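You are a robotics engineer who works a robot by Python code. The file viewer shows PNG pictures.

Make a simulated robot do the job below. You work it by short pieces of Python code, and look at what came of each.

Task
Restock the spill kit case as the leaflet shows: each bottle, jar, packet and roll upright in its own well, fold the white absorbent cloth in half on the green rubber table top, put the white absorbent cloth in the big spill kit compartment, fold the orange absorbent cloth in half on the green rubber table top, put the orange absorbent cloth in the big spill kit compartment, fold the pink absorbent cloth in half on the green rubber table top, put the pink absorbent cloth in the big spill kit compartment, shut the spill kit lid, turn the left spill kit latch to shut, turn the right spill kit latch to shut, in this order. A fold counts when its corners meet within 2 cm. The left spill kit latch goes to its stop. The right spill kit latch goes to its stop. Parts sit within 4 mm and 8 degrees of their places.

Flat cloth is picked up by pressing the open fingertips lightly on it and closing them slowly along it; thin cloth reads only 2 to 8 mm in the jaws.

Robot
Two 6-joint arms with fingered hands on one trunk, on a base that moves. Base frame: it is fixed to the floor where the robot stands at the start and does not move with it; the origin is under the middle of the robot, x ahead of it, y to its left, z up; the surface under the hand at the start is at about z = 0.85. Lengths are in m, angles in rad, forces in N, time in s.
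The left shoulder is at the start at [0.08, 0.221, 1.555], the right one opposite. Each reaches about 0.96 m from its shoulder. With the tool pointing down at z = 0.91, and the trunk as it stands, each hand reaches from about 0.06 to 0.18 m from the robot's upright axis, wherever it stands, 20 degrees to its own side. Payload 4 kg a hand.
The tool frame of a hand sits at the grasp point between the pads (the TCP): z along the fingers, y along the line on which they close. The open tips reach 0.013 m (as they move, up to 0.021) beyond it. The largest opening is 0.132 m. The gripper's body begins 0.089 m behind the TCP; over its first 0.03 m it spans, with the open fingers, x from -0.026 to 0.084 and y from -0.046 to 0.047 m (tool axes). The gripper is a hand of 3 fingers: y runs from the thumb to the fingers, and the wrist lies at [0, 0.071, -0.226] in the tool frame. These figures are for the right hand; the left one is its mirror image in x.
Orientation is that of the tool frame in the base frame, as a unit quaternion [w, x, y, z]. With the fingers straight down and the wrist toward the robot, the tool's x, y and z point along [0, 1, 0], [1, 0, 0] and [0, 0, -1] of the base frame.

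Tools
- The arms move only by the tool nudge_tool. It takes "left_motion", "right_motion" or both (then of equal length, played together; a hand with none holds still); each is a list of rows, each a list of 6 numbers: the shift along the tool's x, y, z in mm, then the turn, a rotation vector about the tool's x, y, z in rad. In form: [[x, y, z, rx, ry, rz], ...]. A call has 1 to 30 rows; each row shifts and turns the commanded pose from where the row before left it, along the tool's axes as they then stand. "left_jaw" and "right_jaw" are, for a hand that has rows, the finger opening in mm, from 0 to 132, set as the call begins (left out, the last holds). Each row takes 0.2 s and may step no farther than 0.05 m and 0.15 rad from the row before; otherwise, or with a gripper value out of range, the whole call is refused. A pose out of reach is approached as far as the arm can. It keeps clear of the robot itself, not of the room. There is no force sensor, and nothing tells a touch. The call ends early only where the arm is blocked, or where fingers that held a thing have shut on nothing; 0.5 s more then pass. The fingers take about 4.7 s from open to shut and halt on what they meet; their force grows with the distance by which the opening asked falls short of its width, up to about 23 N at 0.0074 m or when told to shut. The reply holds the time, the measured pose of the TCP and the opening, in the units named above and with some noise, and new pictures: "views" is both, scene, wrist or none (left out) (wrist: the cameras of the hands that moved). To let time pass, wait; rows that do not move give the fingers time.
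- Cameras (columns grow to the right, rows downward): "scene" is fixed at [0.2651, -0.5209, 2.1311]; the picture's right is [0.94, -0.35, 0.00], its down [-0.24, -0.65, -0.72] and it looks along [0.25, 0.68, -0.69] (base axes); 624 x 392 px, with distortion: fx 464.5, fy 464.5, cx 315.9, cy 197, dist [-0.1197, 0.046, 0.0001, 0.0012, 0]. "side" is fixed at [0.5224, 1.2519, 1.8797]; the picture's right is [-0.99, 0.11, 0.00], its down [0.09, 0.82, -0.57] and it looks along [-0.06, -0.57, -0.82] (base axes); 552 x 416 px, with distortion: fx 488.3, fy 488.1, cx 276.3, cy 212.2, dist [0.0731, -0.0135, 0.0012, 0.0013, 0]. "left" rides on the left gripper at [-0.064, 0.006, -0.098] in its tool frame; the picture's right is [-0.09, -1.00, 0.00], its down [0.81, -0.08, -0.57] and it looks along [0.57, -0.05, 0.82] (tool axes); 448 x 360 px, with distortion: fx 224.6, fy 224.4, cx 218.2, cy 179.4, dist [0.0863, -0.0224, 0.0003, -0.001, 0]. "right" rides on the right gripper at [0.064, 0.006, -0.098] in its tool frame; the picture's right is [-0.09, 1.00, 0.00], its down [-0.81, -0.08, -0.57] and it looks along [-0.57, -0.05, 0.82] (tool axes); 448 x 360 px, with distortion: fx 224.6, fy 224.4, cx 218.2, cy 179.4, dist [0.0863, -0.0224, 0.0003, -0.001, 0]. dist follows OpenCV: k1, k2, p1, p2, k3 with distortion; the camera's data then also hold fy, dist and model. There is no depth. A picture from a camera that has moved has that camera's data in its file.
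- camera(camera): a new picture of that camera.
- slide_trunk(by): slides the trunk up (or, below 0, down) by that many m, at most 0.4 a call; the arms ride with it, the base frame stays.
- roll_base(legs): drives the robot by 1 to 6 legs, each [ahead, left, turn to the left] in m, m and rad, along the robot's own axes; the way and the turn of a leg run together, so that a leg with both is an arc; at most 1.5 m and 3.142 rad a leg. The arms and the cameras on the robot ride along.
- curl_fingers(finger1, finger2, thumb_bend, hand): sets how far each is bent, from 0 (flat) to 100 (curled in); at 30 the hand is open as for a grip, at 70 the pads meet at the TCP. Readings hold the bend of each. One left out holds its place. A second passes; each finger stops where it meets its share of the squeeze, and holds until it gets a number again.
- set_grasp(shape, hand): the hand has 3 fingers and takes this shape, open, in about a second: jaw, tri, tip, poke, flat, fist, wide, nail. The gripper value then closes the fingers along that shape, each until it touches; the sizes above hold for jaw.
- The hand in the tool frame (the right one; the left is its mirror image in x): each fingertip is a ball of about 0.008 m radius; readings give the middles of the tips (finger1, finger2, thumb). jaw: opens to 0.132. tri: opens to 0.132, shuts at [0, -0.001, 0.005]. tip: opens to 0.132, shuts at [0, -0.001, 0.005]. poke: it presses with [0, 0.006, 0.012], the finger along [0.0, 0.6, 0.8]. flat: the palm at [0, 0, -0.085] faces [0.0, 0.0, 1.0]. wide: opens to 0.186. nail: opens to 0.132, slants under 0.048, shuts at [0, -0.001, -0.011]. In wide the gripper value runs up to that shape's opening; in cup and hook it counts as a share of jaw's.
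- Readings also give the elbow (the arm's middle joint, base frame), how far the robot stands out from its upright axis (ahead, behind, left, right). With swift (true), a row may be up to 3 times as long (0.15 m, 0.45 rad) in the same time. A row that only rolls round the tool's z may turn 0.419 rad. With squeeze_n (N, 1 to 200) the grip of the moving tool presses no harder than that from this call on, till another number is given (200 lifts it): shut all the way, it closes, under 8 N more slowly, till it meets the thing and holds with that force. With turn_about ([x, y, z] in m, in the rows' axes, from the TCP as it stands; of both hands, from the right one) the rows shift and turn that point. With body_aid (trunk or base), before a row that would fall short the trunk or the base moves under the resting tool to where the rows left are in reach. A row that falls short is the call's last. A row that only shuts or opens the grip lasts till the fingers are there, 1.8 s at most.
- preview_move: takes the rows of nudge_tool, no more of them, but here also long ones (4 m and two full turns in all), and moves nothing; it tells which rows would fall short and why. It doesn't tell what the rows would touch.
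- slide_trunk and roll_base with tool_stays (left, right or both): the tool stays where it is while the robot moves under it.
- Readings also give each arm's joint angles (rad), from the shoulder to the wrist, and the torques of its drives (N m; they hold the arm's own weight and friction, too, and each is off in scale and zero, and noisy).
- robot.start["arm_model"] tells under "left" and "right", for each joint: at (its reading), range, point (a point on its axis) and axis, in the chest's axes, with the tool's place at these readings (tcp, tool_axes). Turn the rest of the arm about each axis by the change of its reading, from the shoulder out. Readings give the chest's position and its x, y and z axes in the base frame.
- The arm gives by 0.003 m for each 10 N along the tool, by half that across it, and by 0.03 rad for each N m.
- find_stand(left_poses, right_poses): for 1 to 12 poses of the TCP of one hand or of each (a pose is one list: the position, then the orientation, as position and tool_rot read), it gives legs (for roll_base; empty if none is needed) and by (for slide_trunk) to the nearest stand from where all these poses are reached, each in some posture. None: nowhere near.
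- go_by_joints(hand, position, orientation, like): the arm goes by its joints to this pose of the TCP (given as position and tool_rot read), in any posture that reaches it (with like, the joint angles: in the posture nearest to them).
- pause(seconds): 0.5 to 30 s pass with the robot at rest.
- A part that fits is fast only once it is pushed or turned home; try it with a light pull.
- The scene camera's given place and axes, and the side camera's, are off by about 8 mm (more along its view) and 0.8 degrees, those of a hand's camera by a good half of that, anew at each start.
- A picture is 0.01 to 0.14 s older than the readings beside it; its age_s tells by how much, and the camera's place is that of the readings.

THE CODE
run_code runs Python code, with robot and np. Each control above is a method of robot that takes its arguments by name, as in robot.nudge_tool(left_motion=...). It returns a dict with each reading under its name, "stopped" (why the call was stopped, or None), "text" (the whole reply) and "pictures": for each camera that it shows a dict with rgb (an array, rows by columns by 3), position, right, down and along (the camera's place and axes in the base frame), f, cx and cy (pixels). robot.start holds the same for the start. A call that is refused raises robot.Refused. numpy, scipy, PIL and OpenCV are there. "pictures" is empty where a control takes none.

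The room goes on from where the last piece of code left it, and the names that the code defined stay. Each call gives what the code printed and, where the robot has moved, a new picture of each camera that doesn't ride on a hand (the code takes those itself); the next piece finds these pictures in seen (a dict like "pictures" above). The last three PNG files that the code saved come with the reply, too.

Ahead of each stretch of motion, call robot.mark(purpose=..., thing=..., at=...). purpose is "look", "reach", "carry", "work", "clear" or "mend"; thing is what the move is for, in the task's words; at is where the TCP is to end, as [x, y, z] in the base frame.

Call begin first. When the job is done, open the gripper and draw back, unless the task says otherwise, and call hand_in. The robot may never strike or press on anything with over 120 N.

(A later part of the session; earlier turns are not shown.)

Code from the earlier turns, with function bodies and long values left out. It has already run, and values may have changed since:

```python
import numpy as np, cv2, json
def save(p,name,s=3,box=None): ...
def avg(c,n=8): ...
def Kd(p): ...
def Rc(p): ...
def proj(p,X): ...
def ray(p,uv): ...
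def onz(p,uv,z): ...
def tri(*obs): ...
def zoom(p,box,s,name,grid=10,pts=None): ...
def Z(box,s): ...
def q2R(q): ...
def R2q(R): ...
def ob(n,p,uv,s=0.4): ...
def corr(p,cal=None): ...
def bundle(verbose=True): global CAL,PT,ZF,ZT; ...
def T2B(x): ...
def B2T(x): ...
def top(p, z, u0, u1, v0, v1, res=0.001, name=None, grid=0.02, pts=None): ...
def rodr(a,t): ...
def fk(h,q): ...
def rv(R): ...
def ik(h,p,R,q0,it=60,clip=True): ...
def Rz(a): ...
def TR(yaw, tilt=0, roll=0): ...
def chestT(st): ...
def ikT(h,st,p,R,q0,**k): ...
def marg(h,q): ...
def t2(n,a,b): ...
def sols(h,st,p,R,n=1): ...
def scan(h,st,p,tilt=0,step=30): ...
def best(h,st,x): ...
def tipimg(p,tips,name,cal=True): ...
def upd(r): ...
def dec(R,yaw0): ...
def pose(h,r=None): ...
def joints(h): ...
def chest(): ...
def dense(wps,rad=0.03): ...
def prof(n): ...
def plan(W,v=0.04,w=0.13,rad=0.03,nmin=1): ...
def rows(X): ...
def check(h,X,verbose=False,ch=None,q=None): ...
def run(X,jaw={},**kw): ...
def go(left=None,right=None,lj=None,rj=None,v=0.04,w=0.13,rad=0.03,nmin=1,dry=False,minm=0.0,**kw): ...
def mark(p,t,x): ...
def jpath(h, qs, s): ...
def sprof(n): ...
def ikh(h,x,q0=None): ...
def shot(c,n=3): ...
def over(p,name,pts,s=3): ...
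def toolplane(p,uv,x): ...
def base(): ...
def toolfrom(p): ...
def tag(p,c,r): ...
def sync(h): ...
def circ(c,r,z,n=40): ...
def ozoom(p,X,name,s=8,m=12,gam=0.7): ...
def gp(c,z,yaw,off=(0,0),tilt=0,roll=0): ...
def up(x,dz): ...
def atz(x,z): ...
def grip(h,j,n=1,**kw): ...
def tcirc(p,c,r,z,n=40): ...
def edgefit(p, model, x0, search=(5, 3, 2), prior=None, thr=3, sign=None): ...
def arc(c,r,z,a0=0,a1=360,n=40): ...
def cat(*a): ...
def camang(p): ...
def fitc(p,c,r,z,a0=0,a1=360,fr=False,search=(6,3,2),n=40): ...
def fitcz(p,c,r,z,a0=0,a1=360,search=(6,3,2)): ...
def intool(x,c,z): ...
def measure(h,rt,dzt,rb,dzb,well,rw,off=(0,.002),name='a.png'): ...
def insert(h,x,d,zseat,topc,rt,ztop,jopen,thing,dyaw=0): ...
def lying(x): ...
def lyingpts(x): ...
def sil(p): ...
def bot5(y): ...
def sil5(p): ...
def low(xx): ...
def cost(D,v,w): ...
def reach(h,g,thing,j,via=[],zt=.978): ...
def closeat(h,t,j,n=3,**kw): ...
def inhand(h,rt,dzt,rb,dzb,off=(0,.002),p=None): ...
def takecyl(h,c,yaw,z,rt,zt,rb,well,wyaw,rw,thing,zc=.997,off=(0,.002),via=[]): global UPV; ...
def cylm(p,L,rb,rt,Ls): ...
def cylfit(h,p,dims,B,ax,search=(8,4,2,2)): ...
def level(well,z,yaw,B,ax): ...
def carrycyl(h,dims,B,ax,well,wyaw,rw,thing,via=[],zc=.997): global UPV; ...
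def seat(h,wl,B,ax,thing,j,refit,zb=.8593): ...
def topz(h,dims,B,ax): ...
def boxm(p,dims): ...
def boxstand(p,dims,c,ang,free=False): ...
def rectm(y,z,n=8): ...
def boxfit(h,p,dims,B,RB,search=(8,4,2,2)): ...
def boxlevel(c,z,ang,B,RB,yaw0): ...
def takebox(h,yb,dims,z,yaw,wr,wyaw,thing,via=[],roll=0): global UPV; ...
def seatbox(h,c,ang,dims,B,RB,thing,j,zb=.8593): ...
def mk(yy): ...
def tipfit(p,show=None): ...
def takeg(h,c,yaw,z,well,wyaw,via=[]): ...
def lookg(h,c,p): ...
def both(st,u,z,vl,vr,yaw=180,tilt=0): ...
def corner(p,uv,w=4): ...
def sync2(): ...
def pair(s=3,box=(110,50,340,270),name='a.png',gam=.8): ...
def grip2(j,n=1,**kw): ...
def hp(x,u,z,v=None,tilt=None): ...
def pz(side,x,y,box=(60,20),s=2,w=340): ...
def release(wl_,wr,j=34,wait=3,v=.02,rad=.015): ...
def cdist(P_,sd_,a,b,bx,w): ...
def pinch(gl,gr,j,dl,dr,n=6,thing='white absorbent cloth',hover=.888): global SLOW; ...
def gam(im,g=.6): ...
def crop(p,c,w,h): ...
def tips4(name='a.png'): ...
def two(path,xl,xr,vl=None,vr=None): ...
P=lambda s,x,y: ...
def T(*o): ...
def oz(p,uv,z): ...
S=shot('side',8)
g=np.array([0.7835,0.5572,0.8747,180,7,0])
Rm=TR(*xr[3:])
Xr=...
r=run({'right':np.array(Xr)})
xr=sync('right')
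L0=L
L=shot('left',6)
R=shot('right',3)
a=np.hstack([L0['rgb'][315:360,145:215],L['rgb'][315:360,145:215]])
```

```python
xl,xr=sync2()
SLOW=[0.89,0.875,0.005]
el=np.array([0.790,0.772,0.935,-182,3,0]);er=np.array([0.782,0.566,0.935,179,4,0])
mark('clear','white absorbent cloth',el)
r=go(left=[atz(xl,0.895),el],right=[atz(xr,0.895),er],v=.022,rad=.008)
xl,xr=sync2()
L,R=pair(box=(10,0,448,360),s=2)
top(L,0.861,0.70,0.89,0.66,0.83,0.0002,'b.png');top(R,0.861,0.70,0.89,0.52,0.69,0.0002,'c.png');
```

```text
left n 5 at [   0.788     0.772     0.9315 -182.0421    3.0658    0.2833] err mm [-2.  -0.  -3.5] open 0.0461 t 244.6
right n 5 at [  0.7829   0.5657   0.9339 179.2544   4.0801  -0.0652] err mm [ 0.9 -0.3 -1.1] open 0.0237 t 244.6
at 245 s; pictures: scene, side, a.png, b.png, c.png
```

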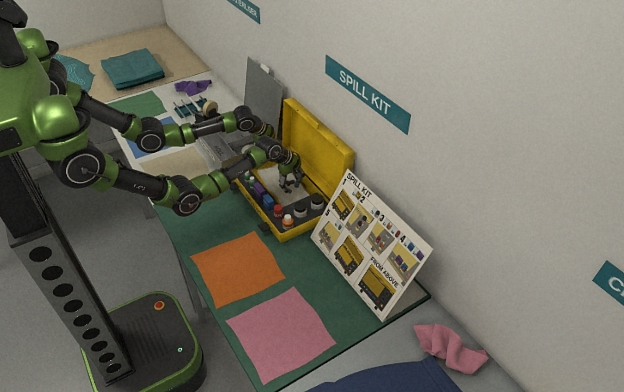

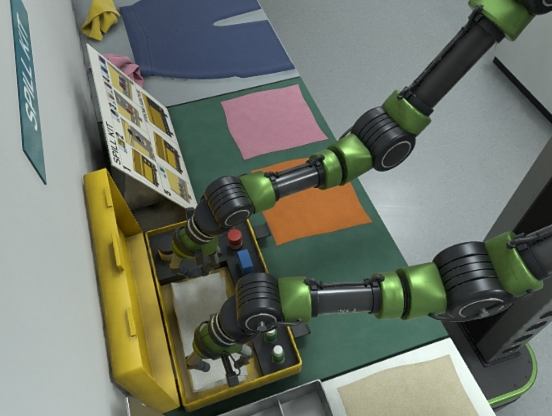

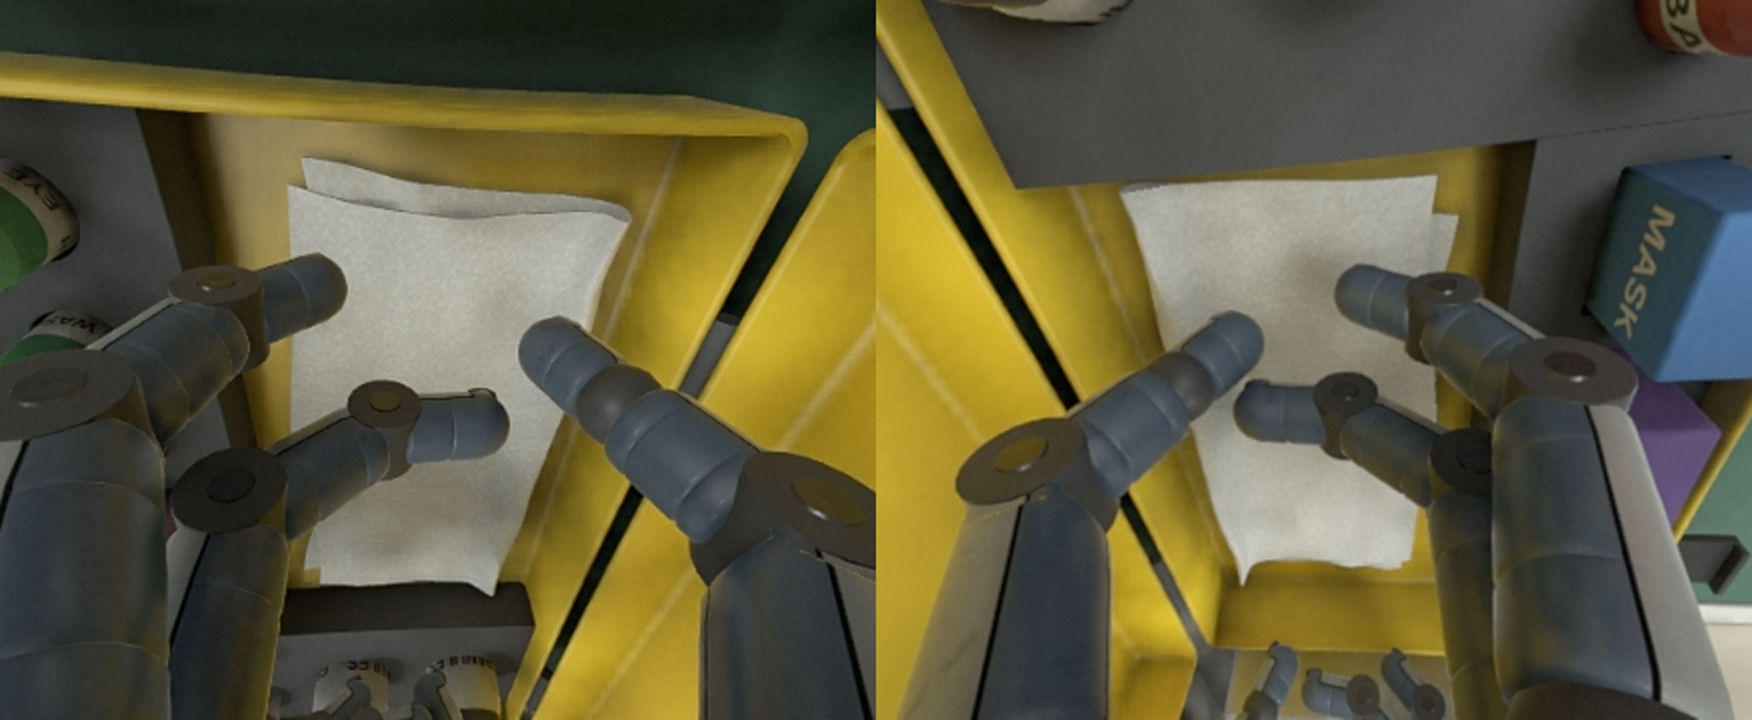

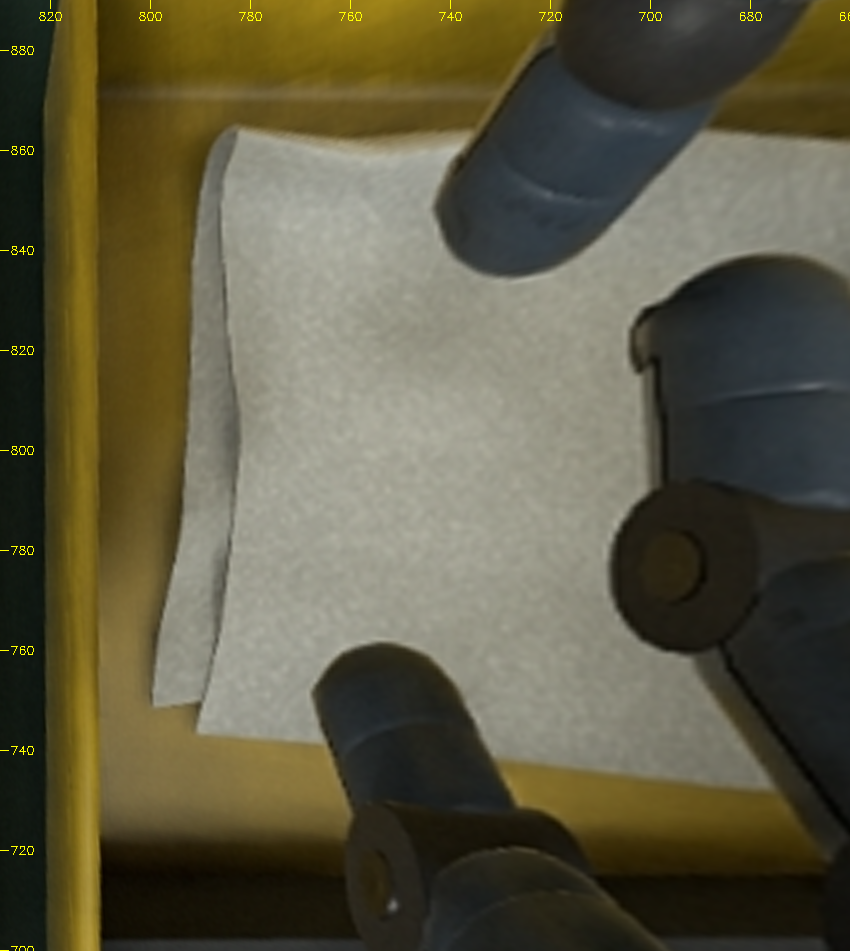

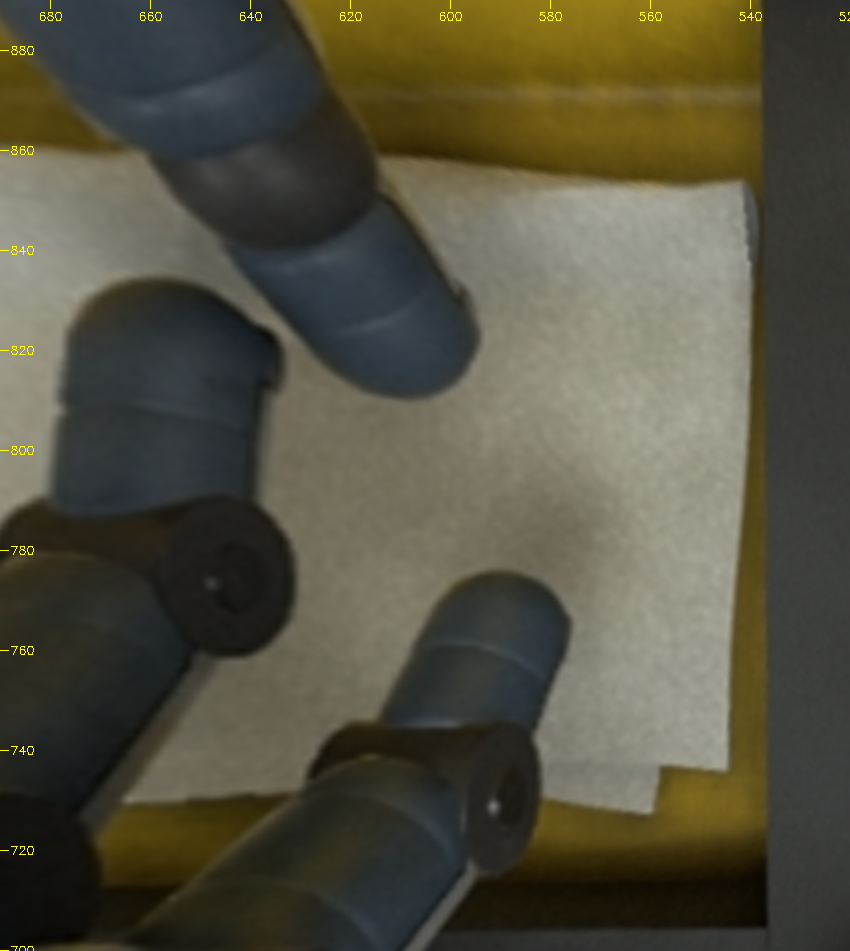

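```python
L=shot('left',6);R=shot('right',6)
zoom(L,(150,272,185,302),24,'a.png',grid=5);zoom(R,(268,80,303,115),24,'b.png',grid=5)
S=shot('side',8);S2=shot('scene',8)
a=top(S,0.852,0.30,0.61,0.24,0.56,0.0004,'c.png')
```

```text
at 245 s; pictures: a.png, b.png, c.png
```

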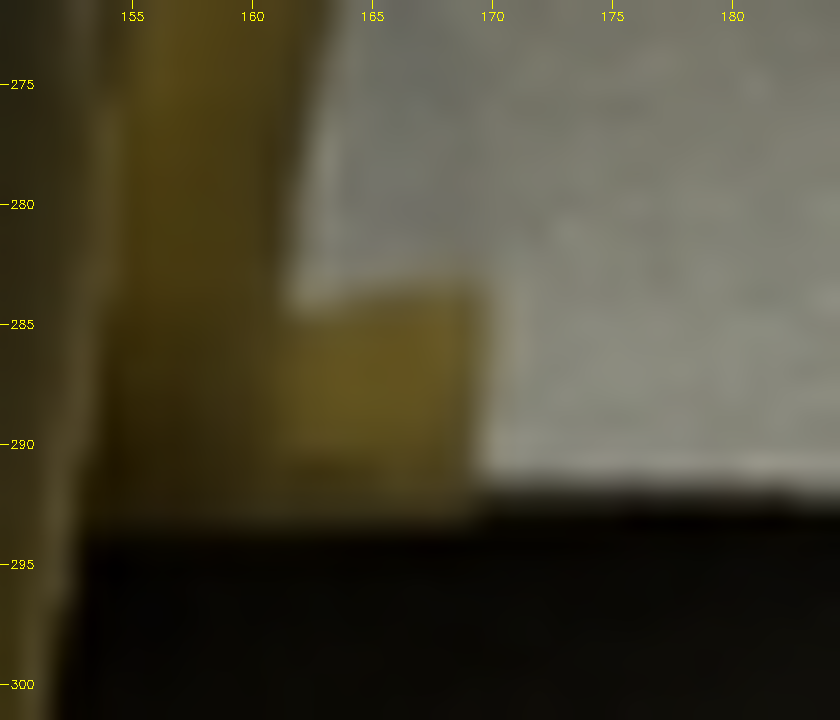

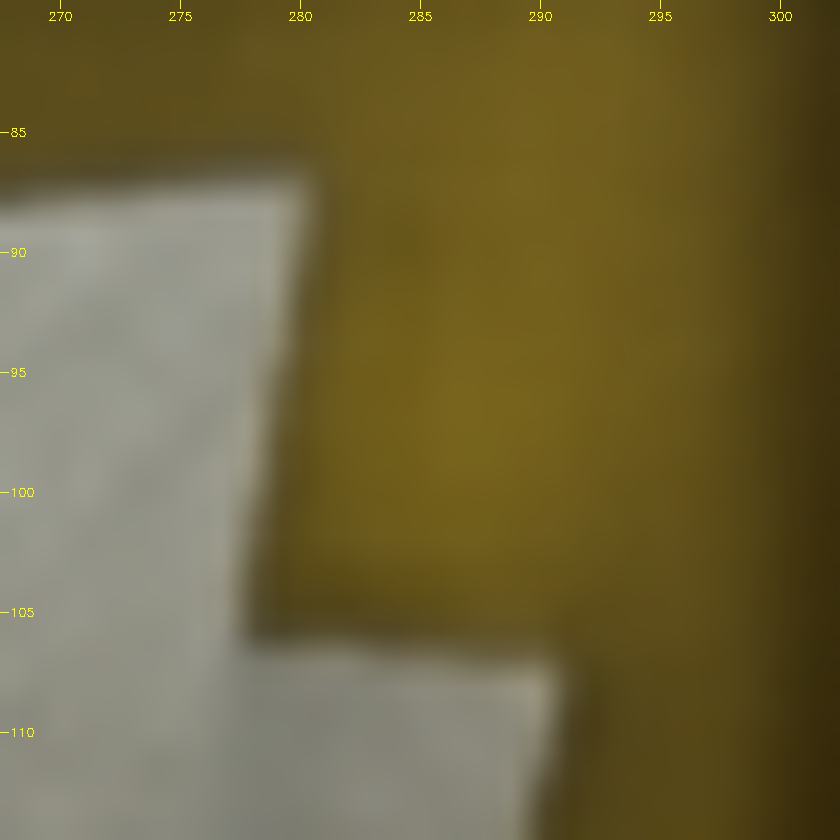

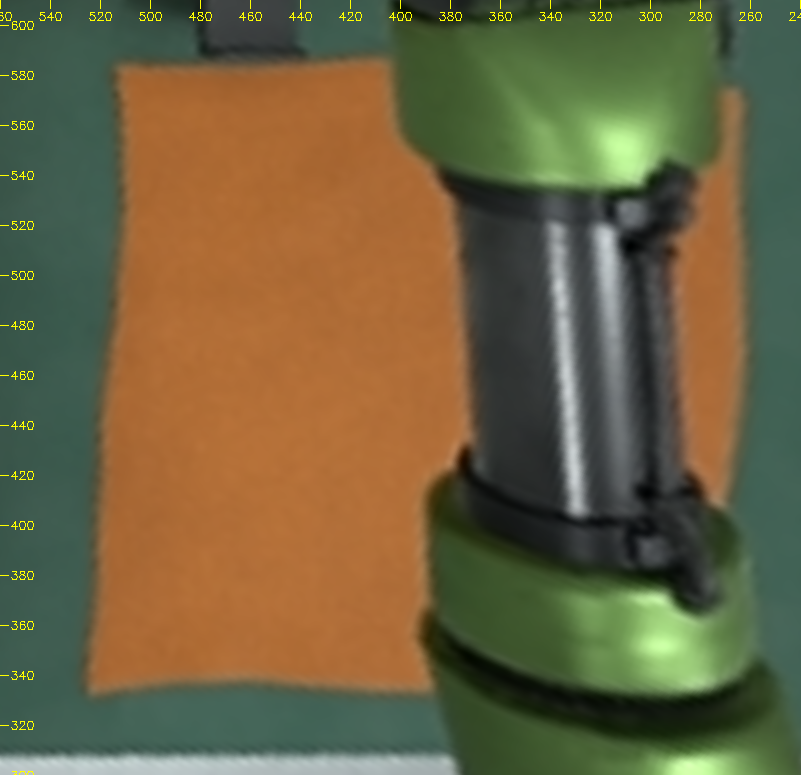

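```python
a=T((R,(280.7,86.9)),(L,(169.4,291.9)));b=T((R,(291.2,107.1)),(L,(161.3,284.7)));print(a,b,np.linalg.norm(a[0]-b[0]))
top(S2,0.852,0.30,0.61,-0.06,0.56,0.0005,'c.png');
```

```text
(array([0.737 , 0.5437, 0.8638]), [0.9, 0.9]) (array([0.7281, 0.5588, 0.8628]), [0.7, 0.7]) 0.01755619548763343
at 245 s; pictures: c.png
```

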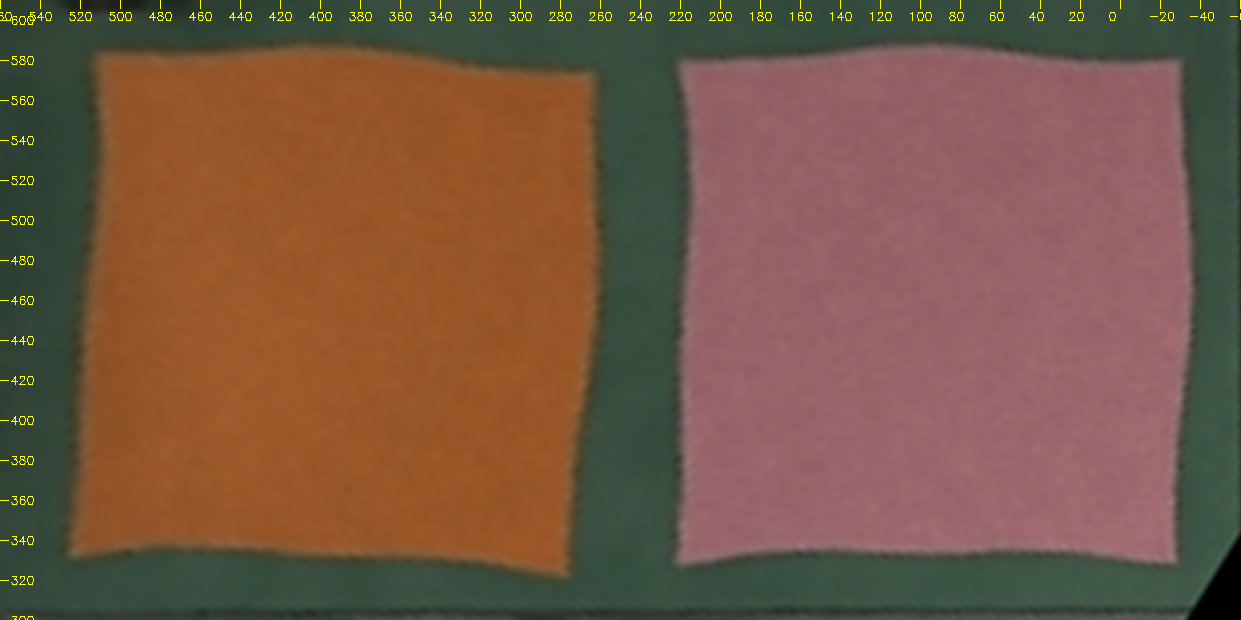

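```python
xl,xr=sync2();print(base())
SLOW=None
dv=-0.303
hl=np.array([0.457,0.4955-dv,0.925,-182.4,-1,0]);hr=np.array([0.4475,0.285-dv,0.925,177.6,-1,0])
wl=[hp(xl,0.775,0.985),np.array([0.62,0.785,0.985,-182,0,0]),hl]
wr=[hp(xr,0.77,0.985)+[0,0,0,-2,0,0],np.array([0.62,0.578,0.985,177,0,0]),hr]
X=go(left=wl,right=wr,v=.045,rad=.035,dry=True)
mark('reach','orange absorbent cloth',hl+[0,dv,0,0,0,0])
r=run(X,{'left':35,'right':35})
r=upd(robot.roll_base(legs=[[0,dv,0]]));print(r['stopped'],r['clock'],base())
xl,xr=sync2();print(xl,xr)
L,R=pair(box=(10,0,448,360),s=2)
top(L,0.852,0.30,0.61,0.40,0.56,0.0003,'b.png');top(R,0.852,0.30,0.61,0.22,0.38,0.0003,'c.png');
```

```text
[0.0269 0.6926 0.1197]
check left 11 ((0.065, 3, 5), 0.0001, 0.2, array([-0.3692, -0.1847,  2.1398, -0.2096, -1.3048, -2.8268]))
check right 11 ((0.088, 1, 5), 0.0, 0.18, array([-0.428 , -0.1926,  2.1482, -0.2994, -1.3402, -2.6966]))
left n 11 at [   0.4576    0.7981    0.925  -182.3727   -0.7339    0.0157] err mm [ 0.6 -0.4  0. ] open 0.0358 t 247.4
right n 11 at [  0.449    0.5901   0.9251 177.0511  -0.936    0.4903] err mm [1.5 2.1 0.1] open 0.0349 t 247.4
None 249.6 [0.0314 0.3911 0.1197]
[   0.4573    0.5007    0.9251 -182.1019   -0.894    -0.0157] [  0.4487   0.2928   0.9258 177.526   -1.1318   0.3721]
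at 250 s; pictures: scene, side, a.png, b.png, c.png
```

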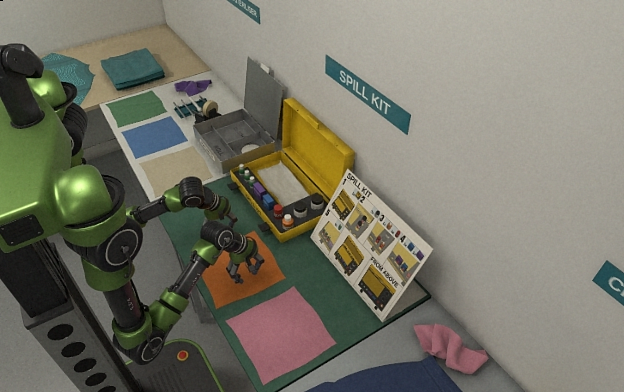

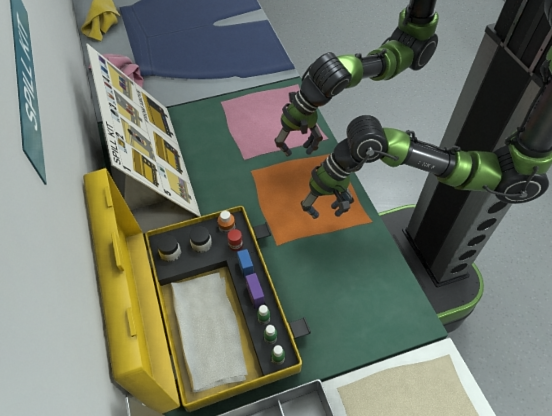

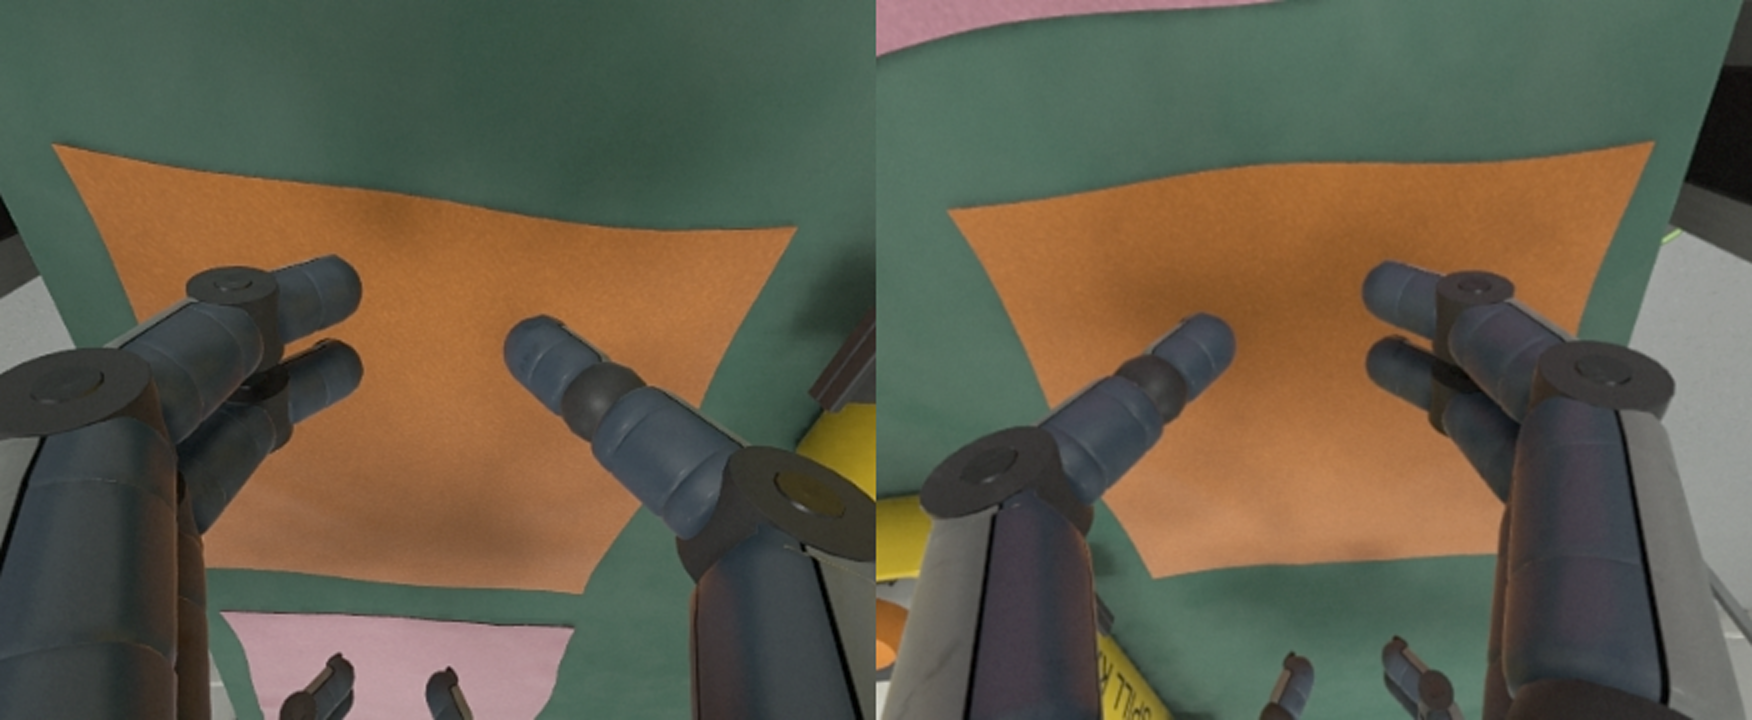

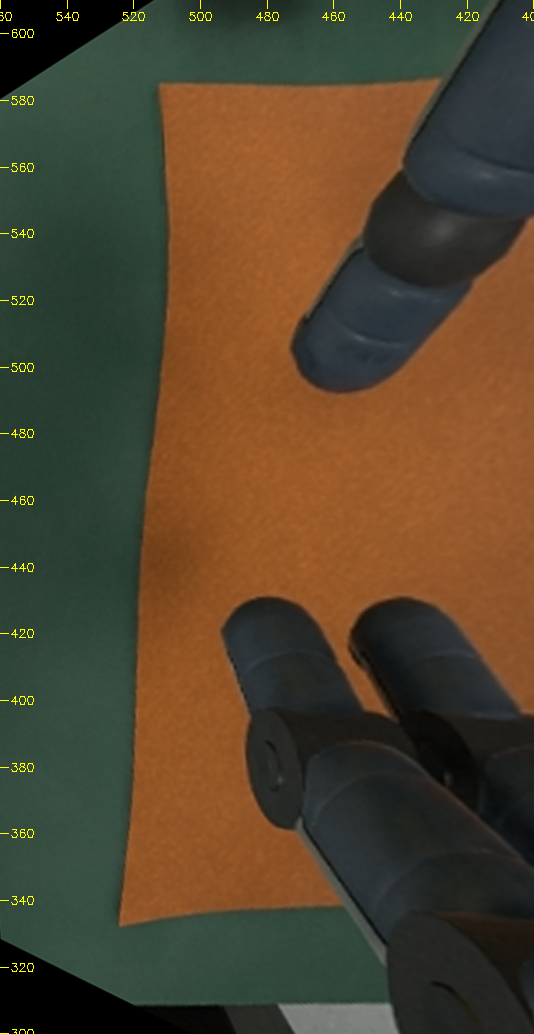

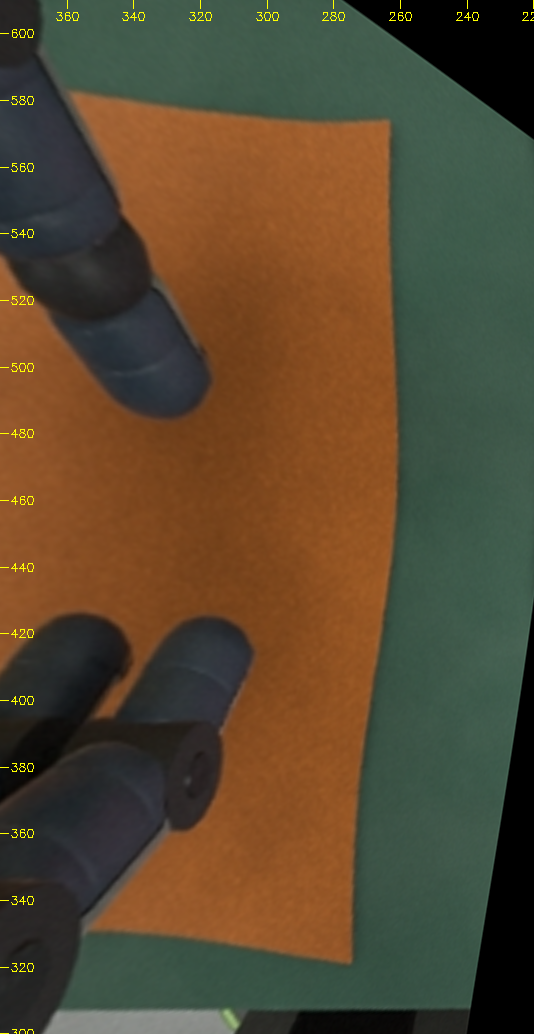

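```python
gl=np.array([0.4572,0.495,0.8635,-182.6,-1,0]);gr=np.array([0.4462,0.2855,0.8635,177.4,-1,0])
L,R=pinch(gl,gr,35,0,0,n=6,thing='orange absorbent cloth')
S=shot('side',4);S2=shot('scene',4)
top(S,0.852,0.30,0.61,0.22,0.56,0.0004,'b.png');
```

```text
left n 7 at [   0.457     0.4923    0.8652 -182.6949   -0.9693   -0.084 ] err mm [-0.2 -2.7  1.7] open 0.0358 t 251.2
right n 7 at [  0.4481   0.2827   0.8656 177.3775  -0.6598   0.1051] err mm [ 1.9 -2.8  2.1] open 0.0352 t 251.2
[   0.4571    0.4928    0.8652 -182.6097   -0.9839   -0.2269] [  0.4466   0.2832   0.8656 177.5313  -0.7577  -0.1323]
left open 0.0032 [[-0.0115, -0.001, 0.0032], [0.0122, -0.0062, 0.002], [-0.0004, -0.0107, 0.0003]] [74.0, 76.0, 66.0]
right open 0.0061 [[0.0118, -0.0019, 0.0011], [-0.0117, -0.0046, 0.0016], [0.0002, -0.0104, -0.0001]] [75.0, 76.0, 65.0]
None 255.2 (array([   0.4571,    0.4925,    0.8639, -182.6329,   -0.9808,   -0.1484]), array([  0.446 ,   0.284 ,   0.8642, 177.55  ,  -0.9493,  -0.207 ]))
at 255 s; pictures: scene, side, c.png, a.png, b.png
```

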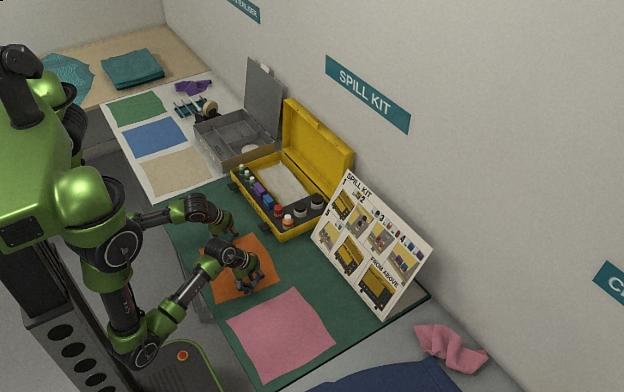

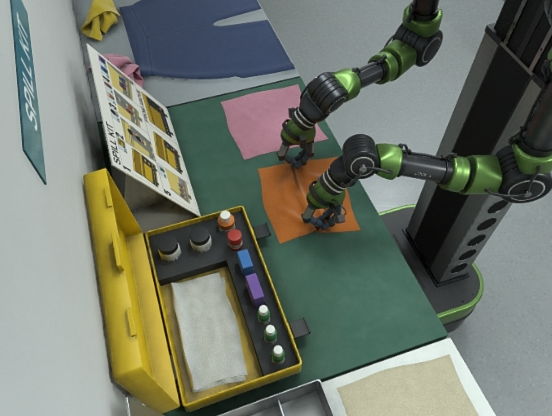

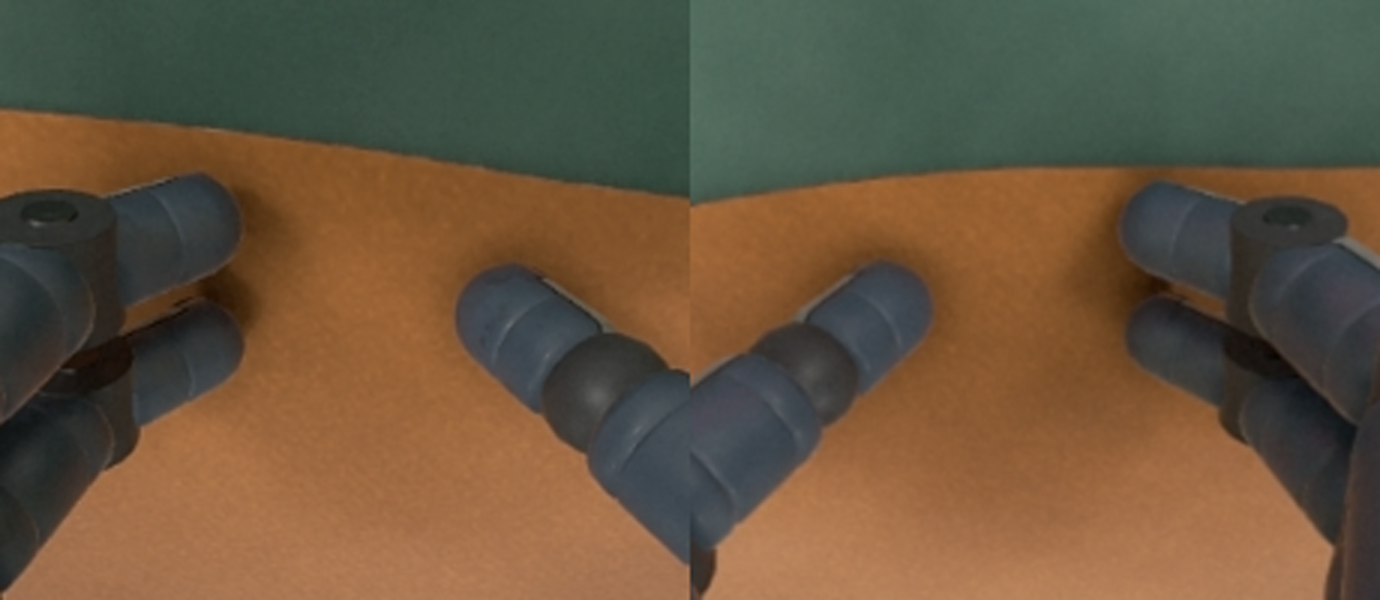

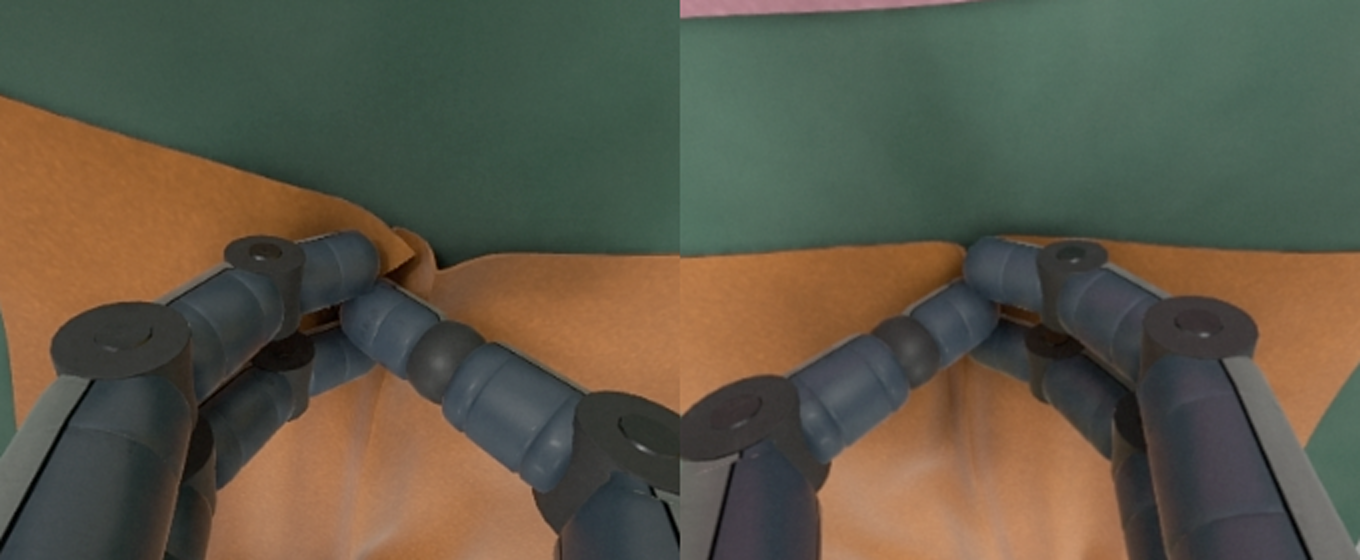

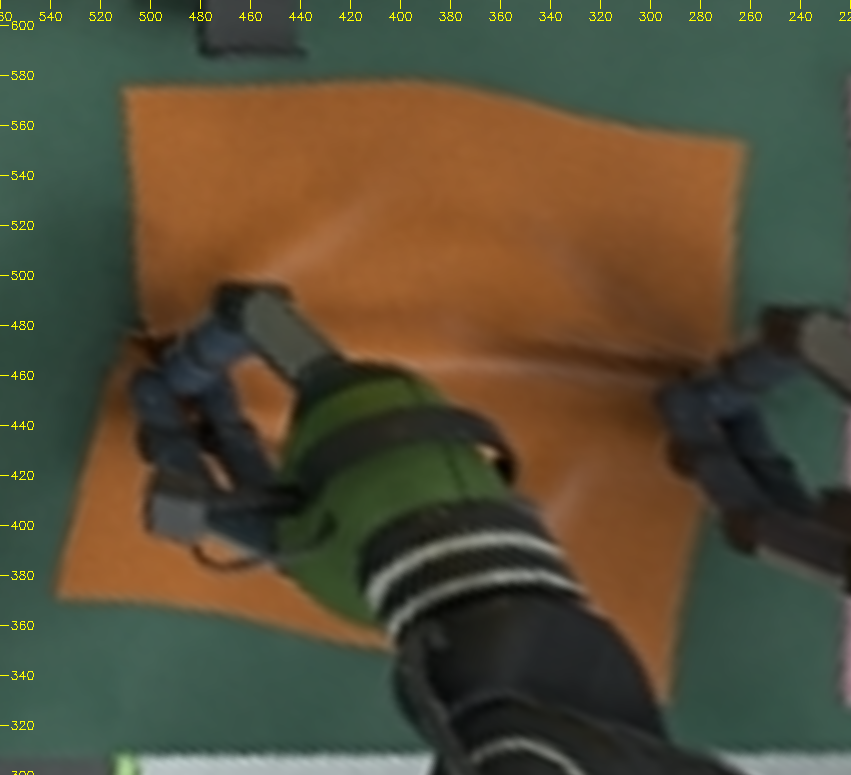

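```python
L,R=pair(box=(10,0,448,360),s=2)
top(L,0.852,0.30,0.61,0.40,0.56,0.0003,'b.png');top(R,0.852,0.30,0.61,0.22,0.38,0.0003,'c.png');
```

```text
at 255 s; pictures: a.png, b.png, c.png
```

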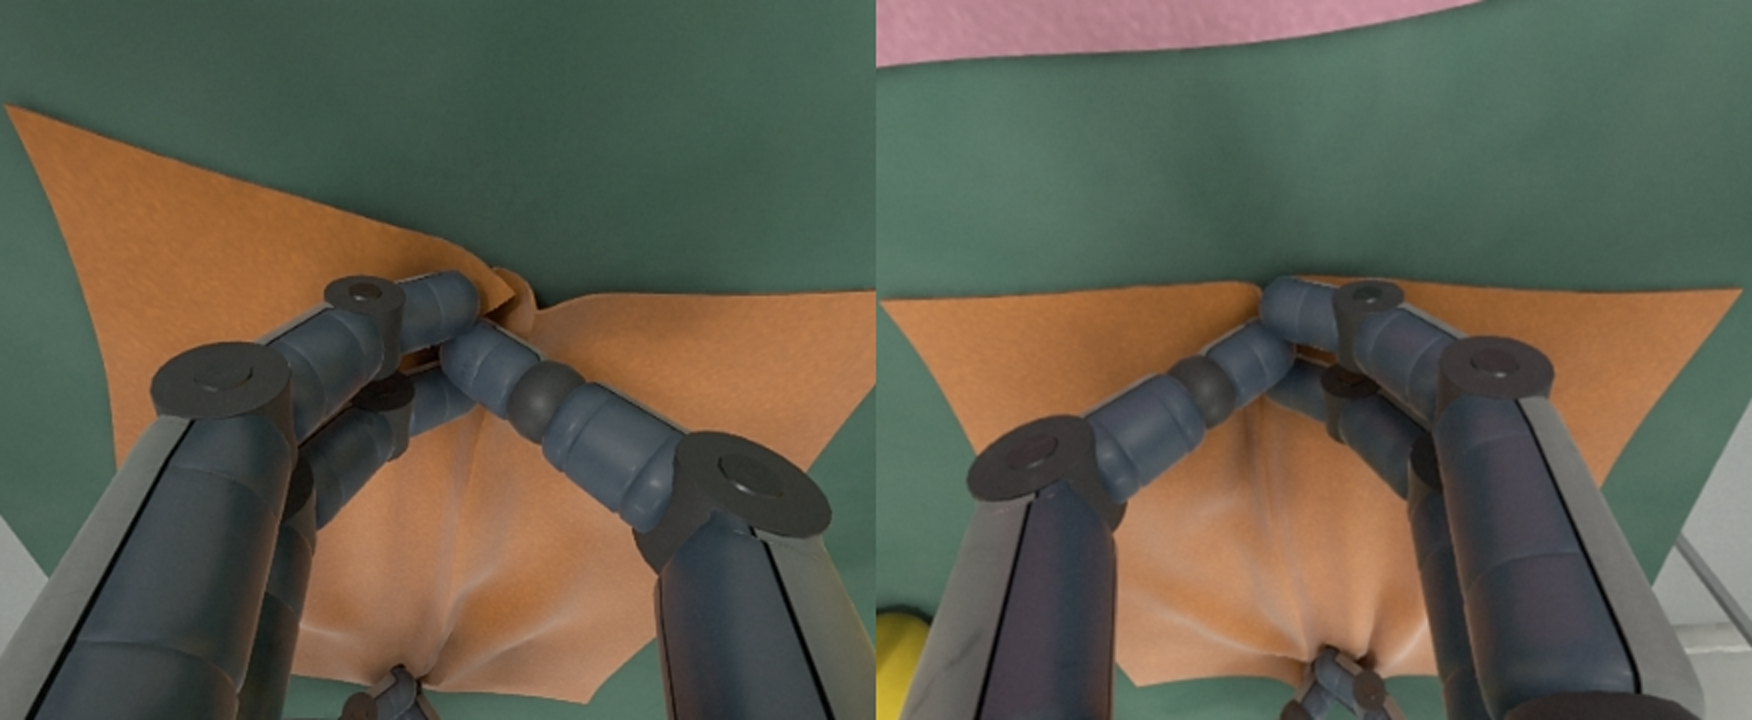

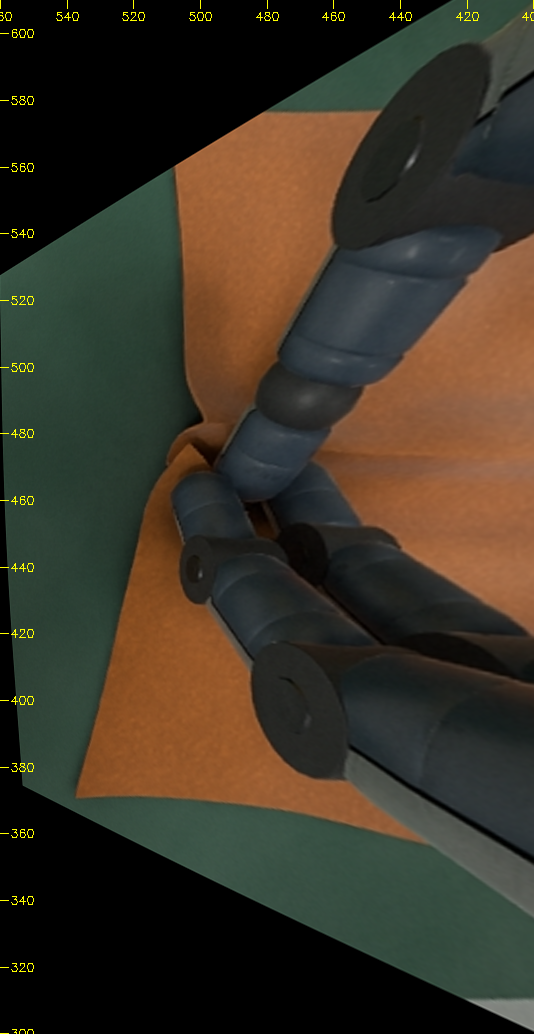

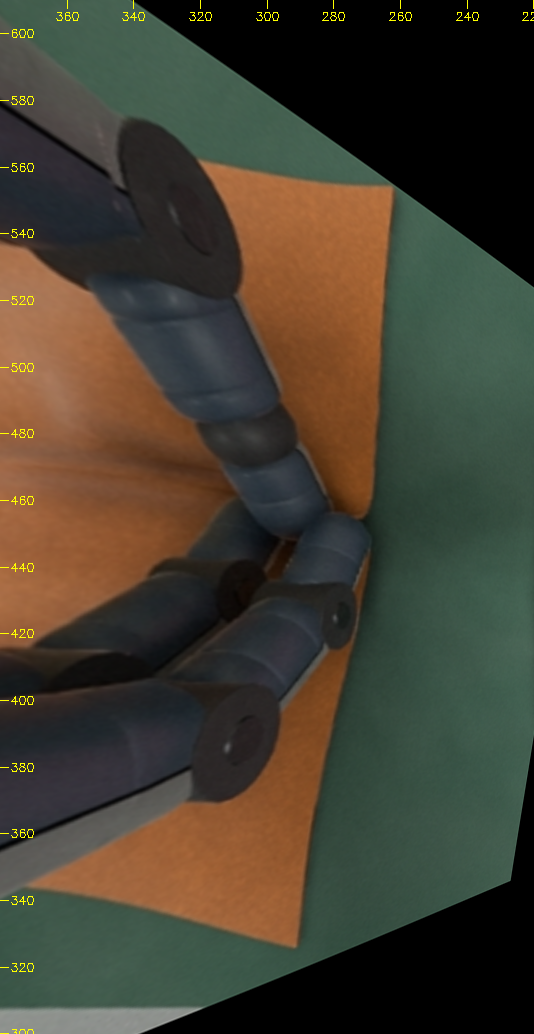

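```python
xl,xr=sync2()
g=np.array([0.4405,0.293,0.8632,174,0.3,0])
hv=atz(g,0.873)
Xr=[xr,xr+[0,0,.001,0,0,0],xr+[0,0,.003,0,0,0],xr+[-.001,0,.005,0,0,0],xr+[-.002,0,.007,0,0,0]]
a=Xr[-1]
Xr+=[a+(hv-a)*s for s in (.25,.65,1)]+[atz(g,z) for z in (0.870,0.8665,0.864,0.8632)]
mark('mend','orange absorbent cloth',g)
r=run({'right':np.array(Xr)},{'right':35})
xr=sync('right');print(xr,r['right_fingertips'])
L,R=pair(box=(10,0,448,360),s=2)
top(R,0.852,0.30,0.61,0.22,0.38,0.0003,'c.png');
```

```text
right n 11 at [  0.4421   0.292    0.8653 173.8864   0.3907   0.2656] err mm [ 1.6 -1.   2.1] open 0.0352 t 257.5
[  0.4409   0.2924   0.8653 173.9964   0.3869   0.0444] [[0.0123, 0.0259, 0.0047], [-0.0126, 0.0251, 0.0049], [-0.0007, -0.0268, 0.0031]]
at 258 s; pictures: scene, side, a.png, c.png
```

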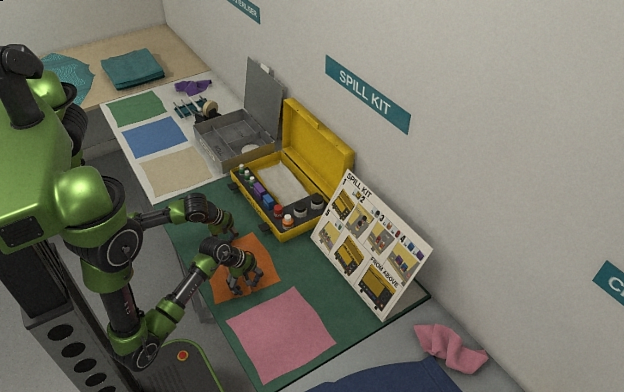

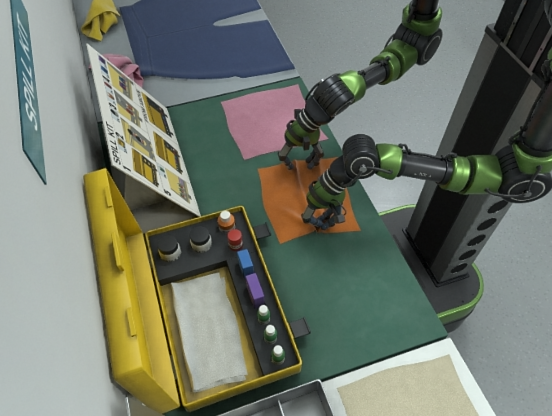

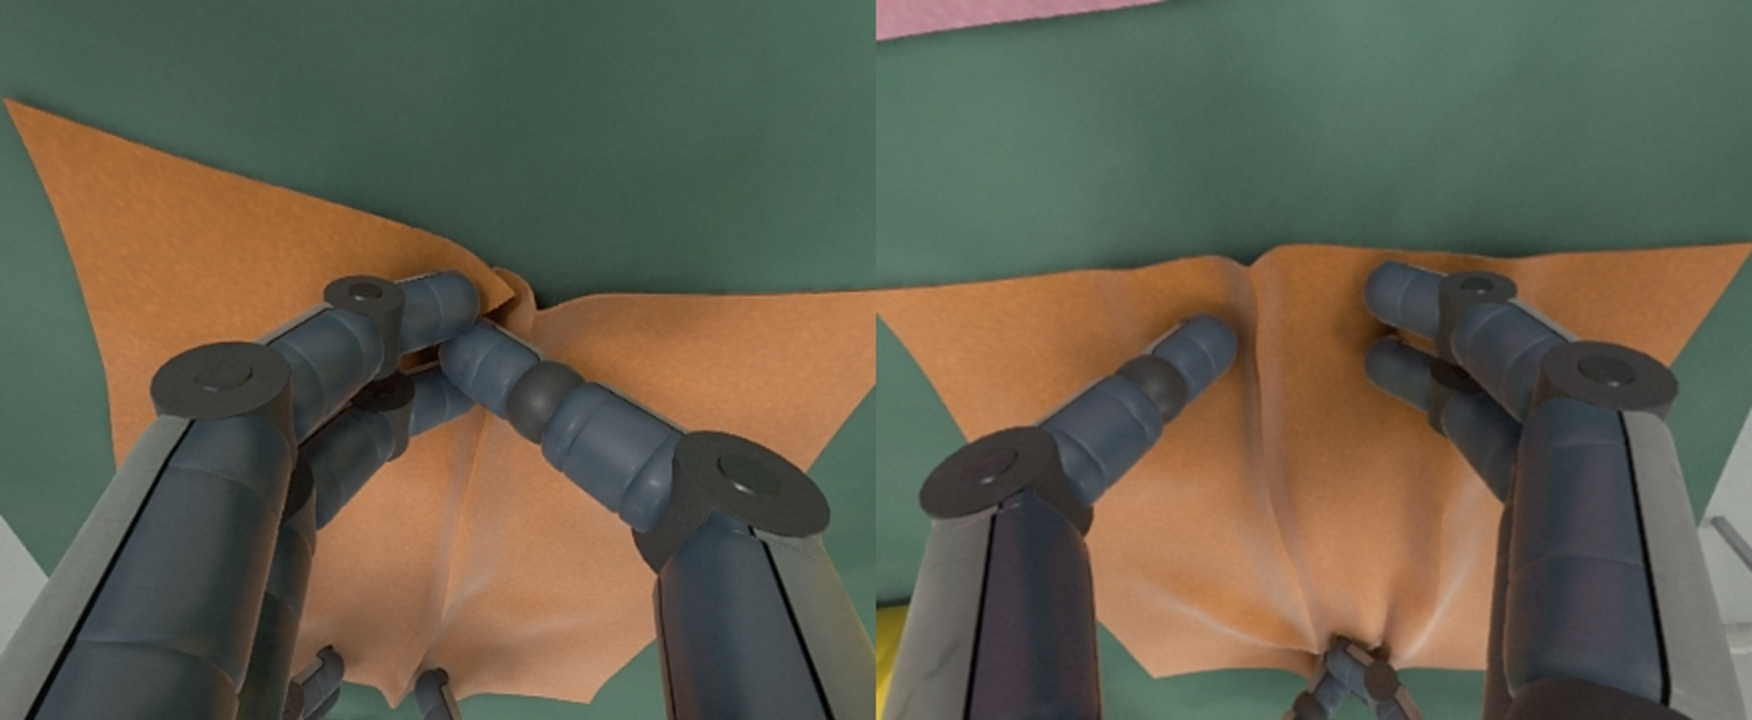

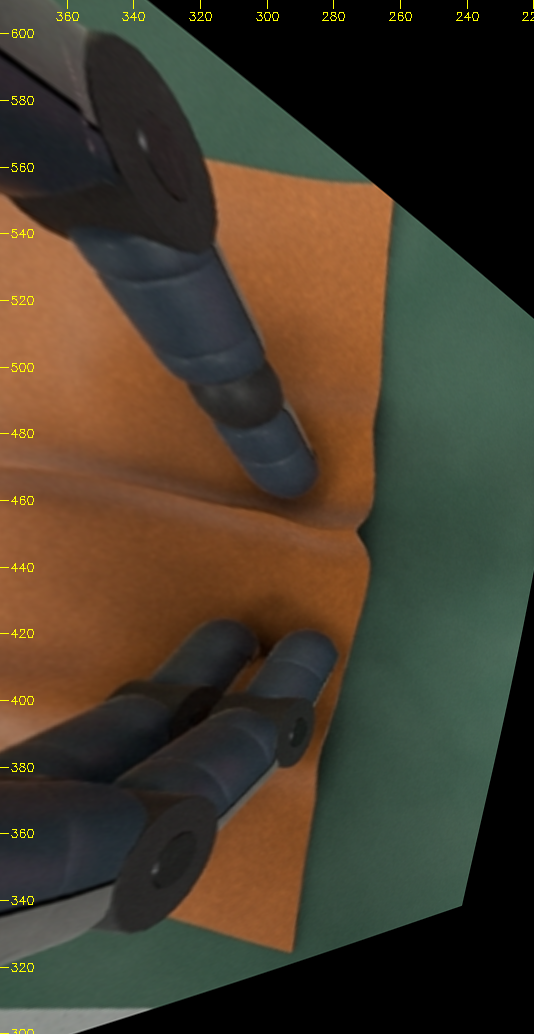

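```python
rw=rows(np.array([xr+[0,0,-.0005*min(1,s/2),0,0,0] for s in range(5)]))+[[0]*6]*5
r=upd(robot.nudge_tool(right_motion=rw,right_jaw=0))
print(r['right_opening'],r['right_fingertips'],r['right_bend'],r['clock'])
xl,xr=sync2();print(xl,xr)
L,R=pair(box=(10,0,448,360),s=2)
top(L,0.852,0.30,0.61,0.40,0.56,0.0003,'b.png');top(R,0.852,0.30,0.61,0.22,0.38,0.0003,'c.png');
```

```text
0.0048 [[0.0117, 0.0142, 0.0045], [-0.0117, 0.0113, 0.0024], [0.0003, 0.0031, -0.0002]] [67.0, 69.0, 73.0] 260.9
[   0.457     0.4926    0.8639 -182.6391   -0.981    -0.161 ] [  0.4417   0.2926   0.8644 174.0321   0.4927  -0.0083]
at 261 s; pictures: scene, side, a.png, b.png, c.png
```

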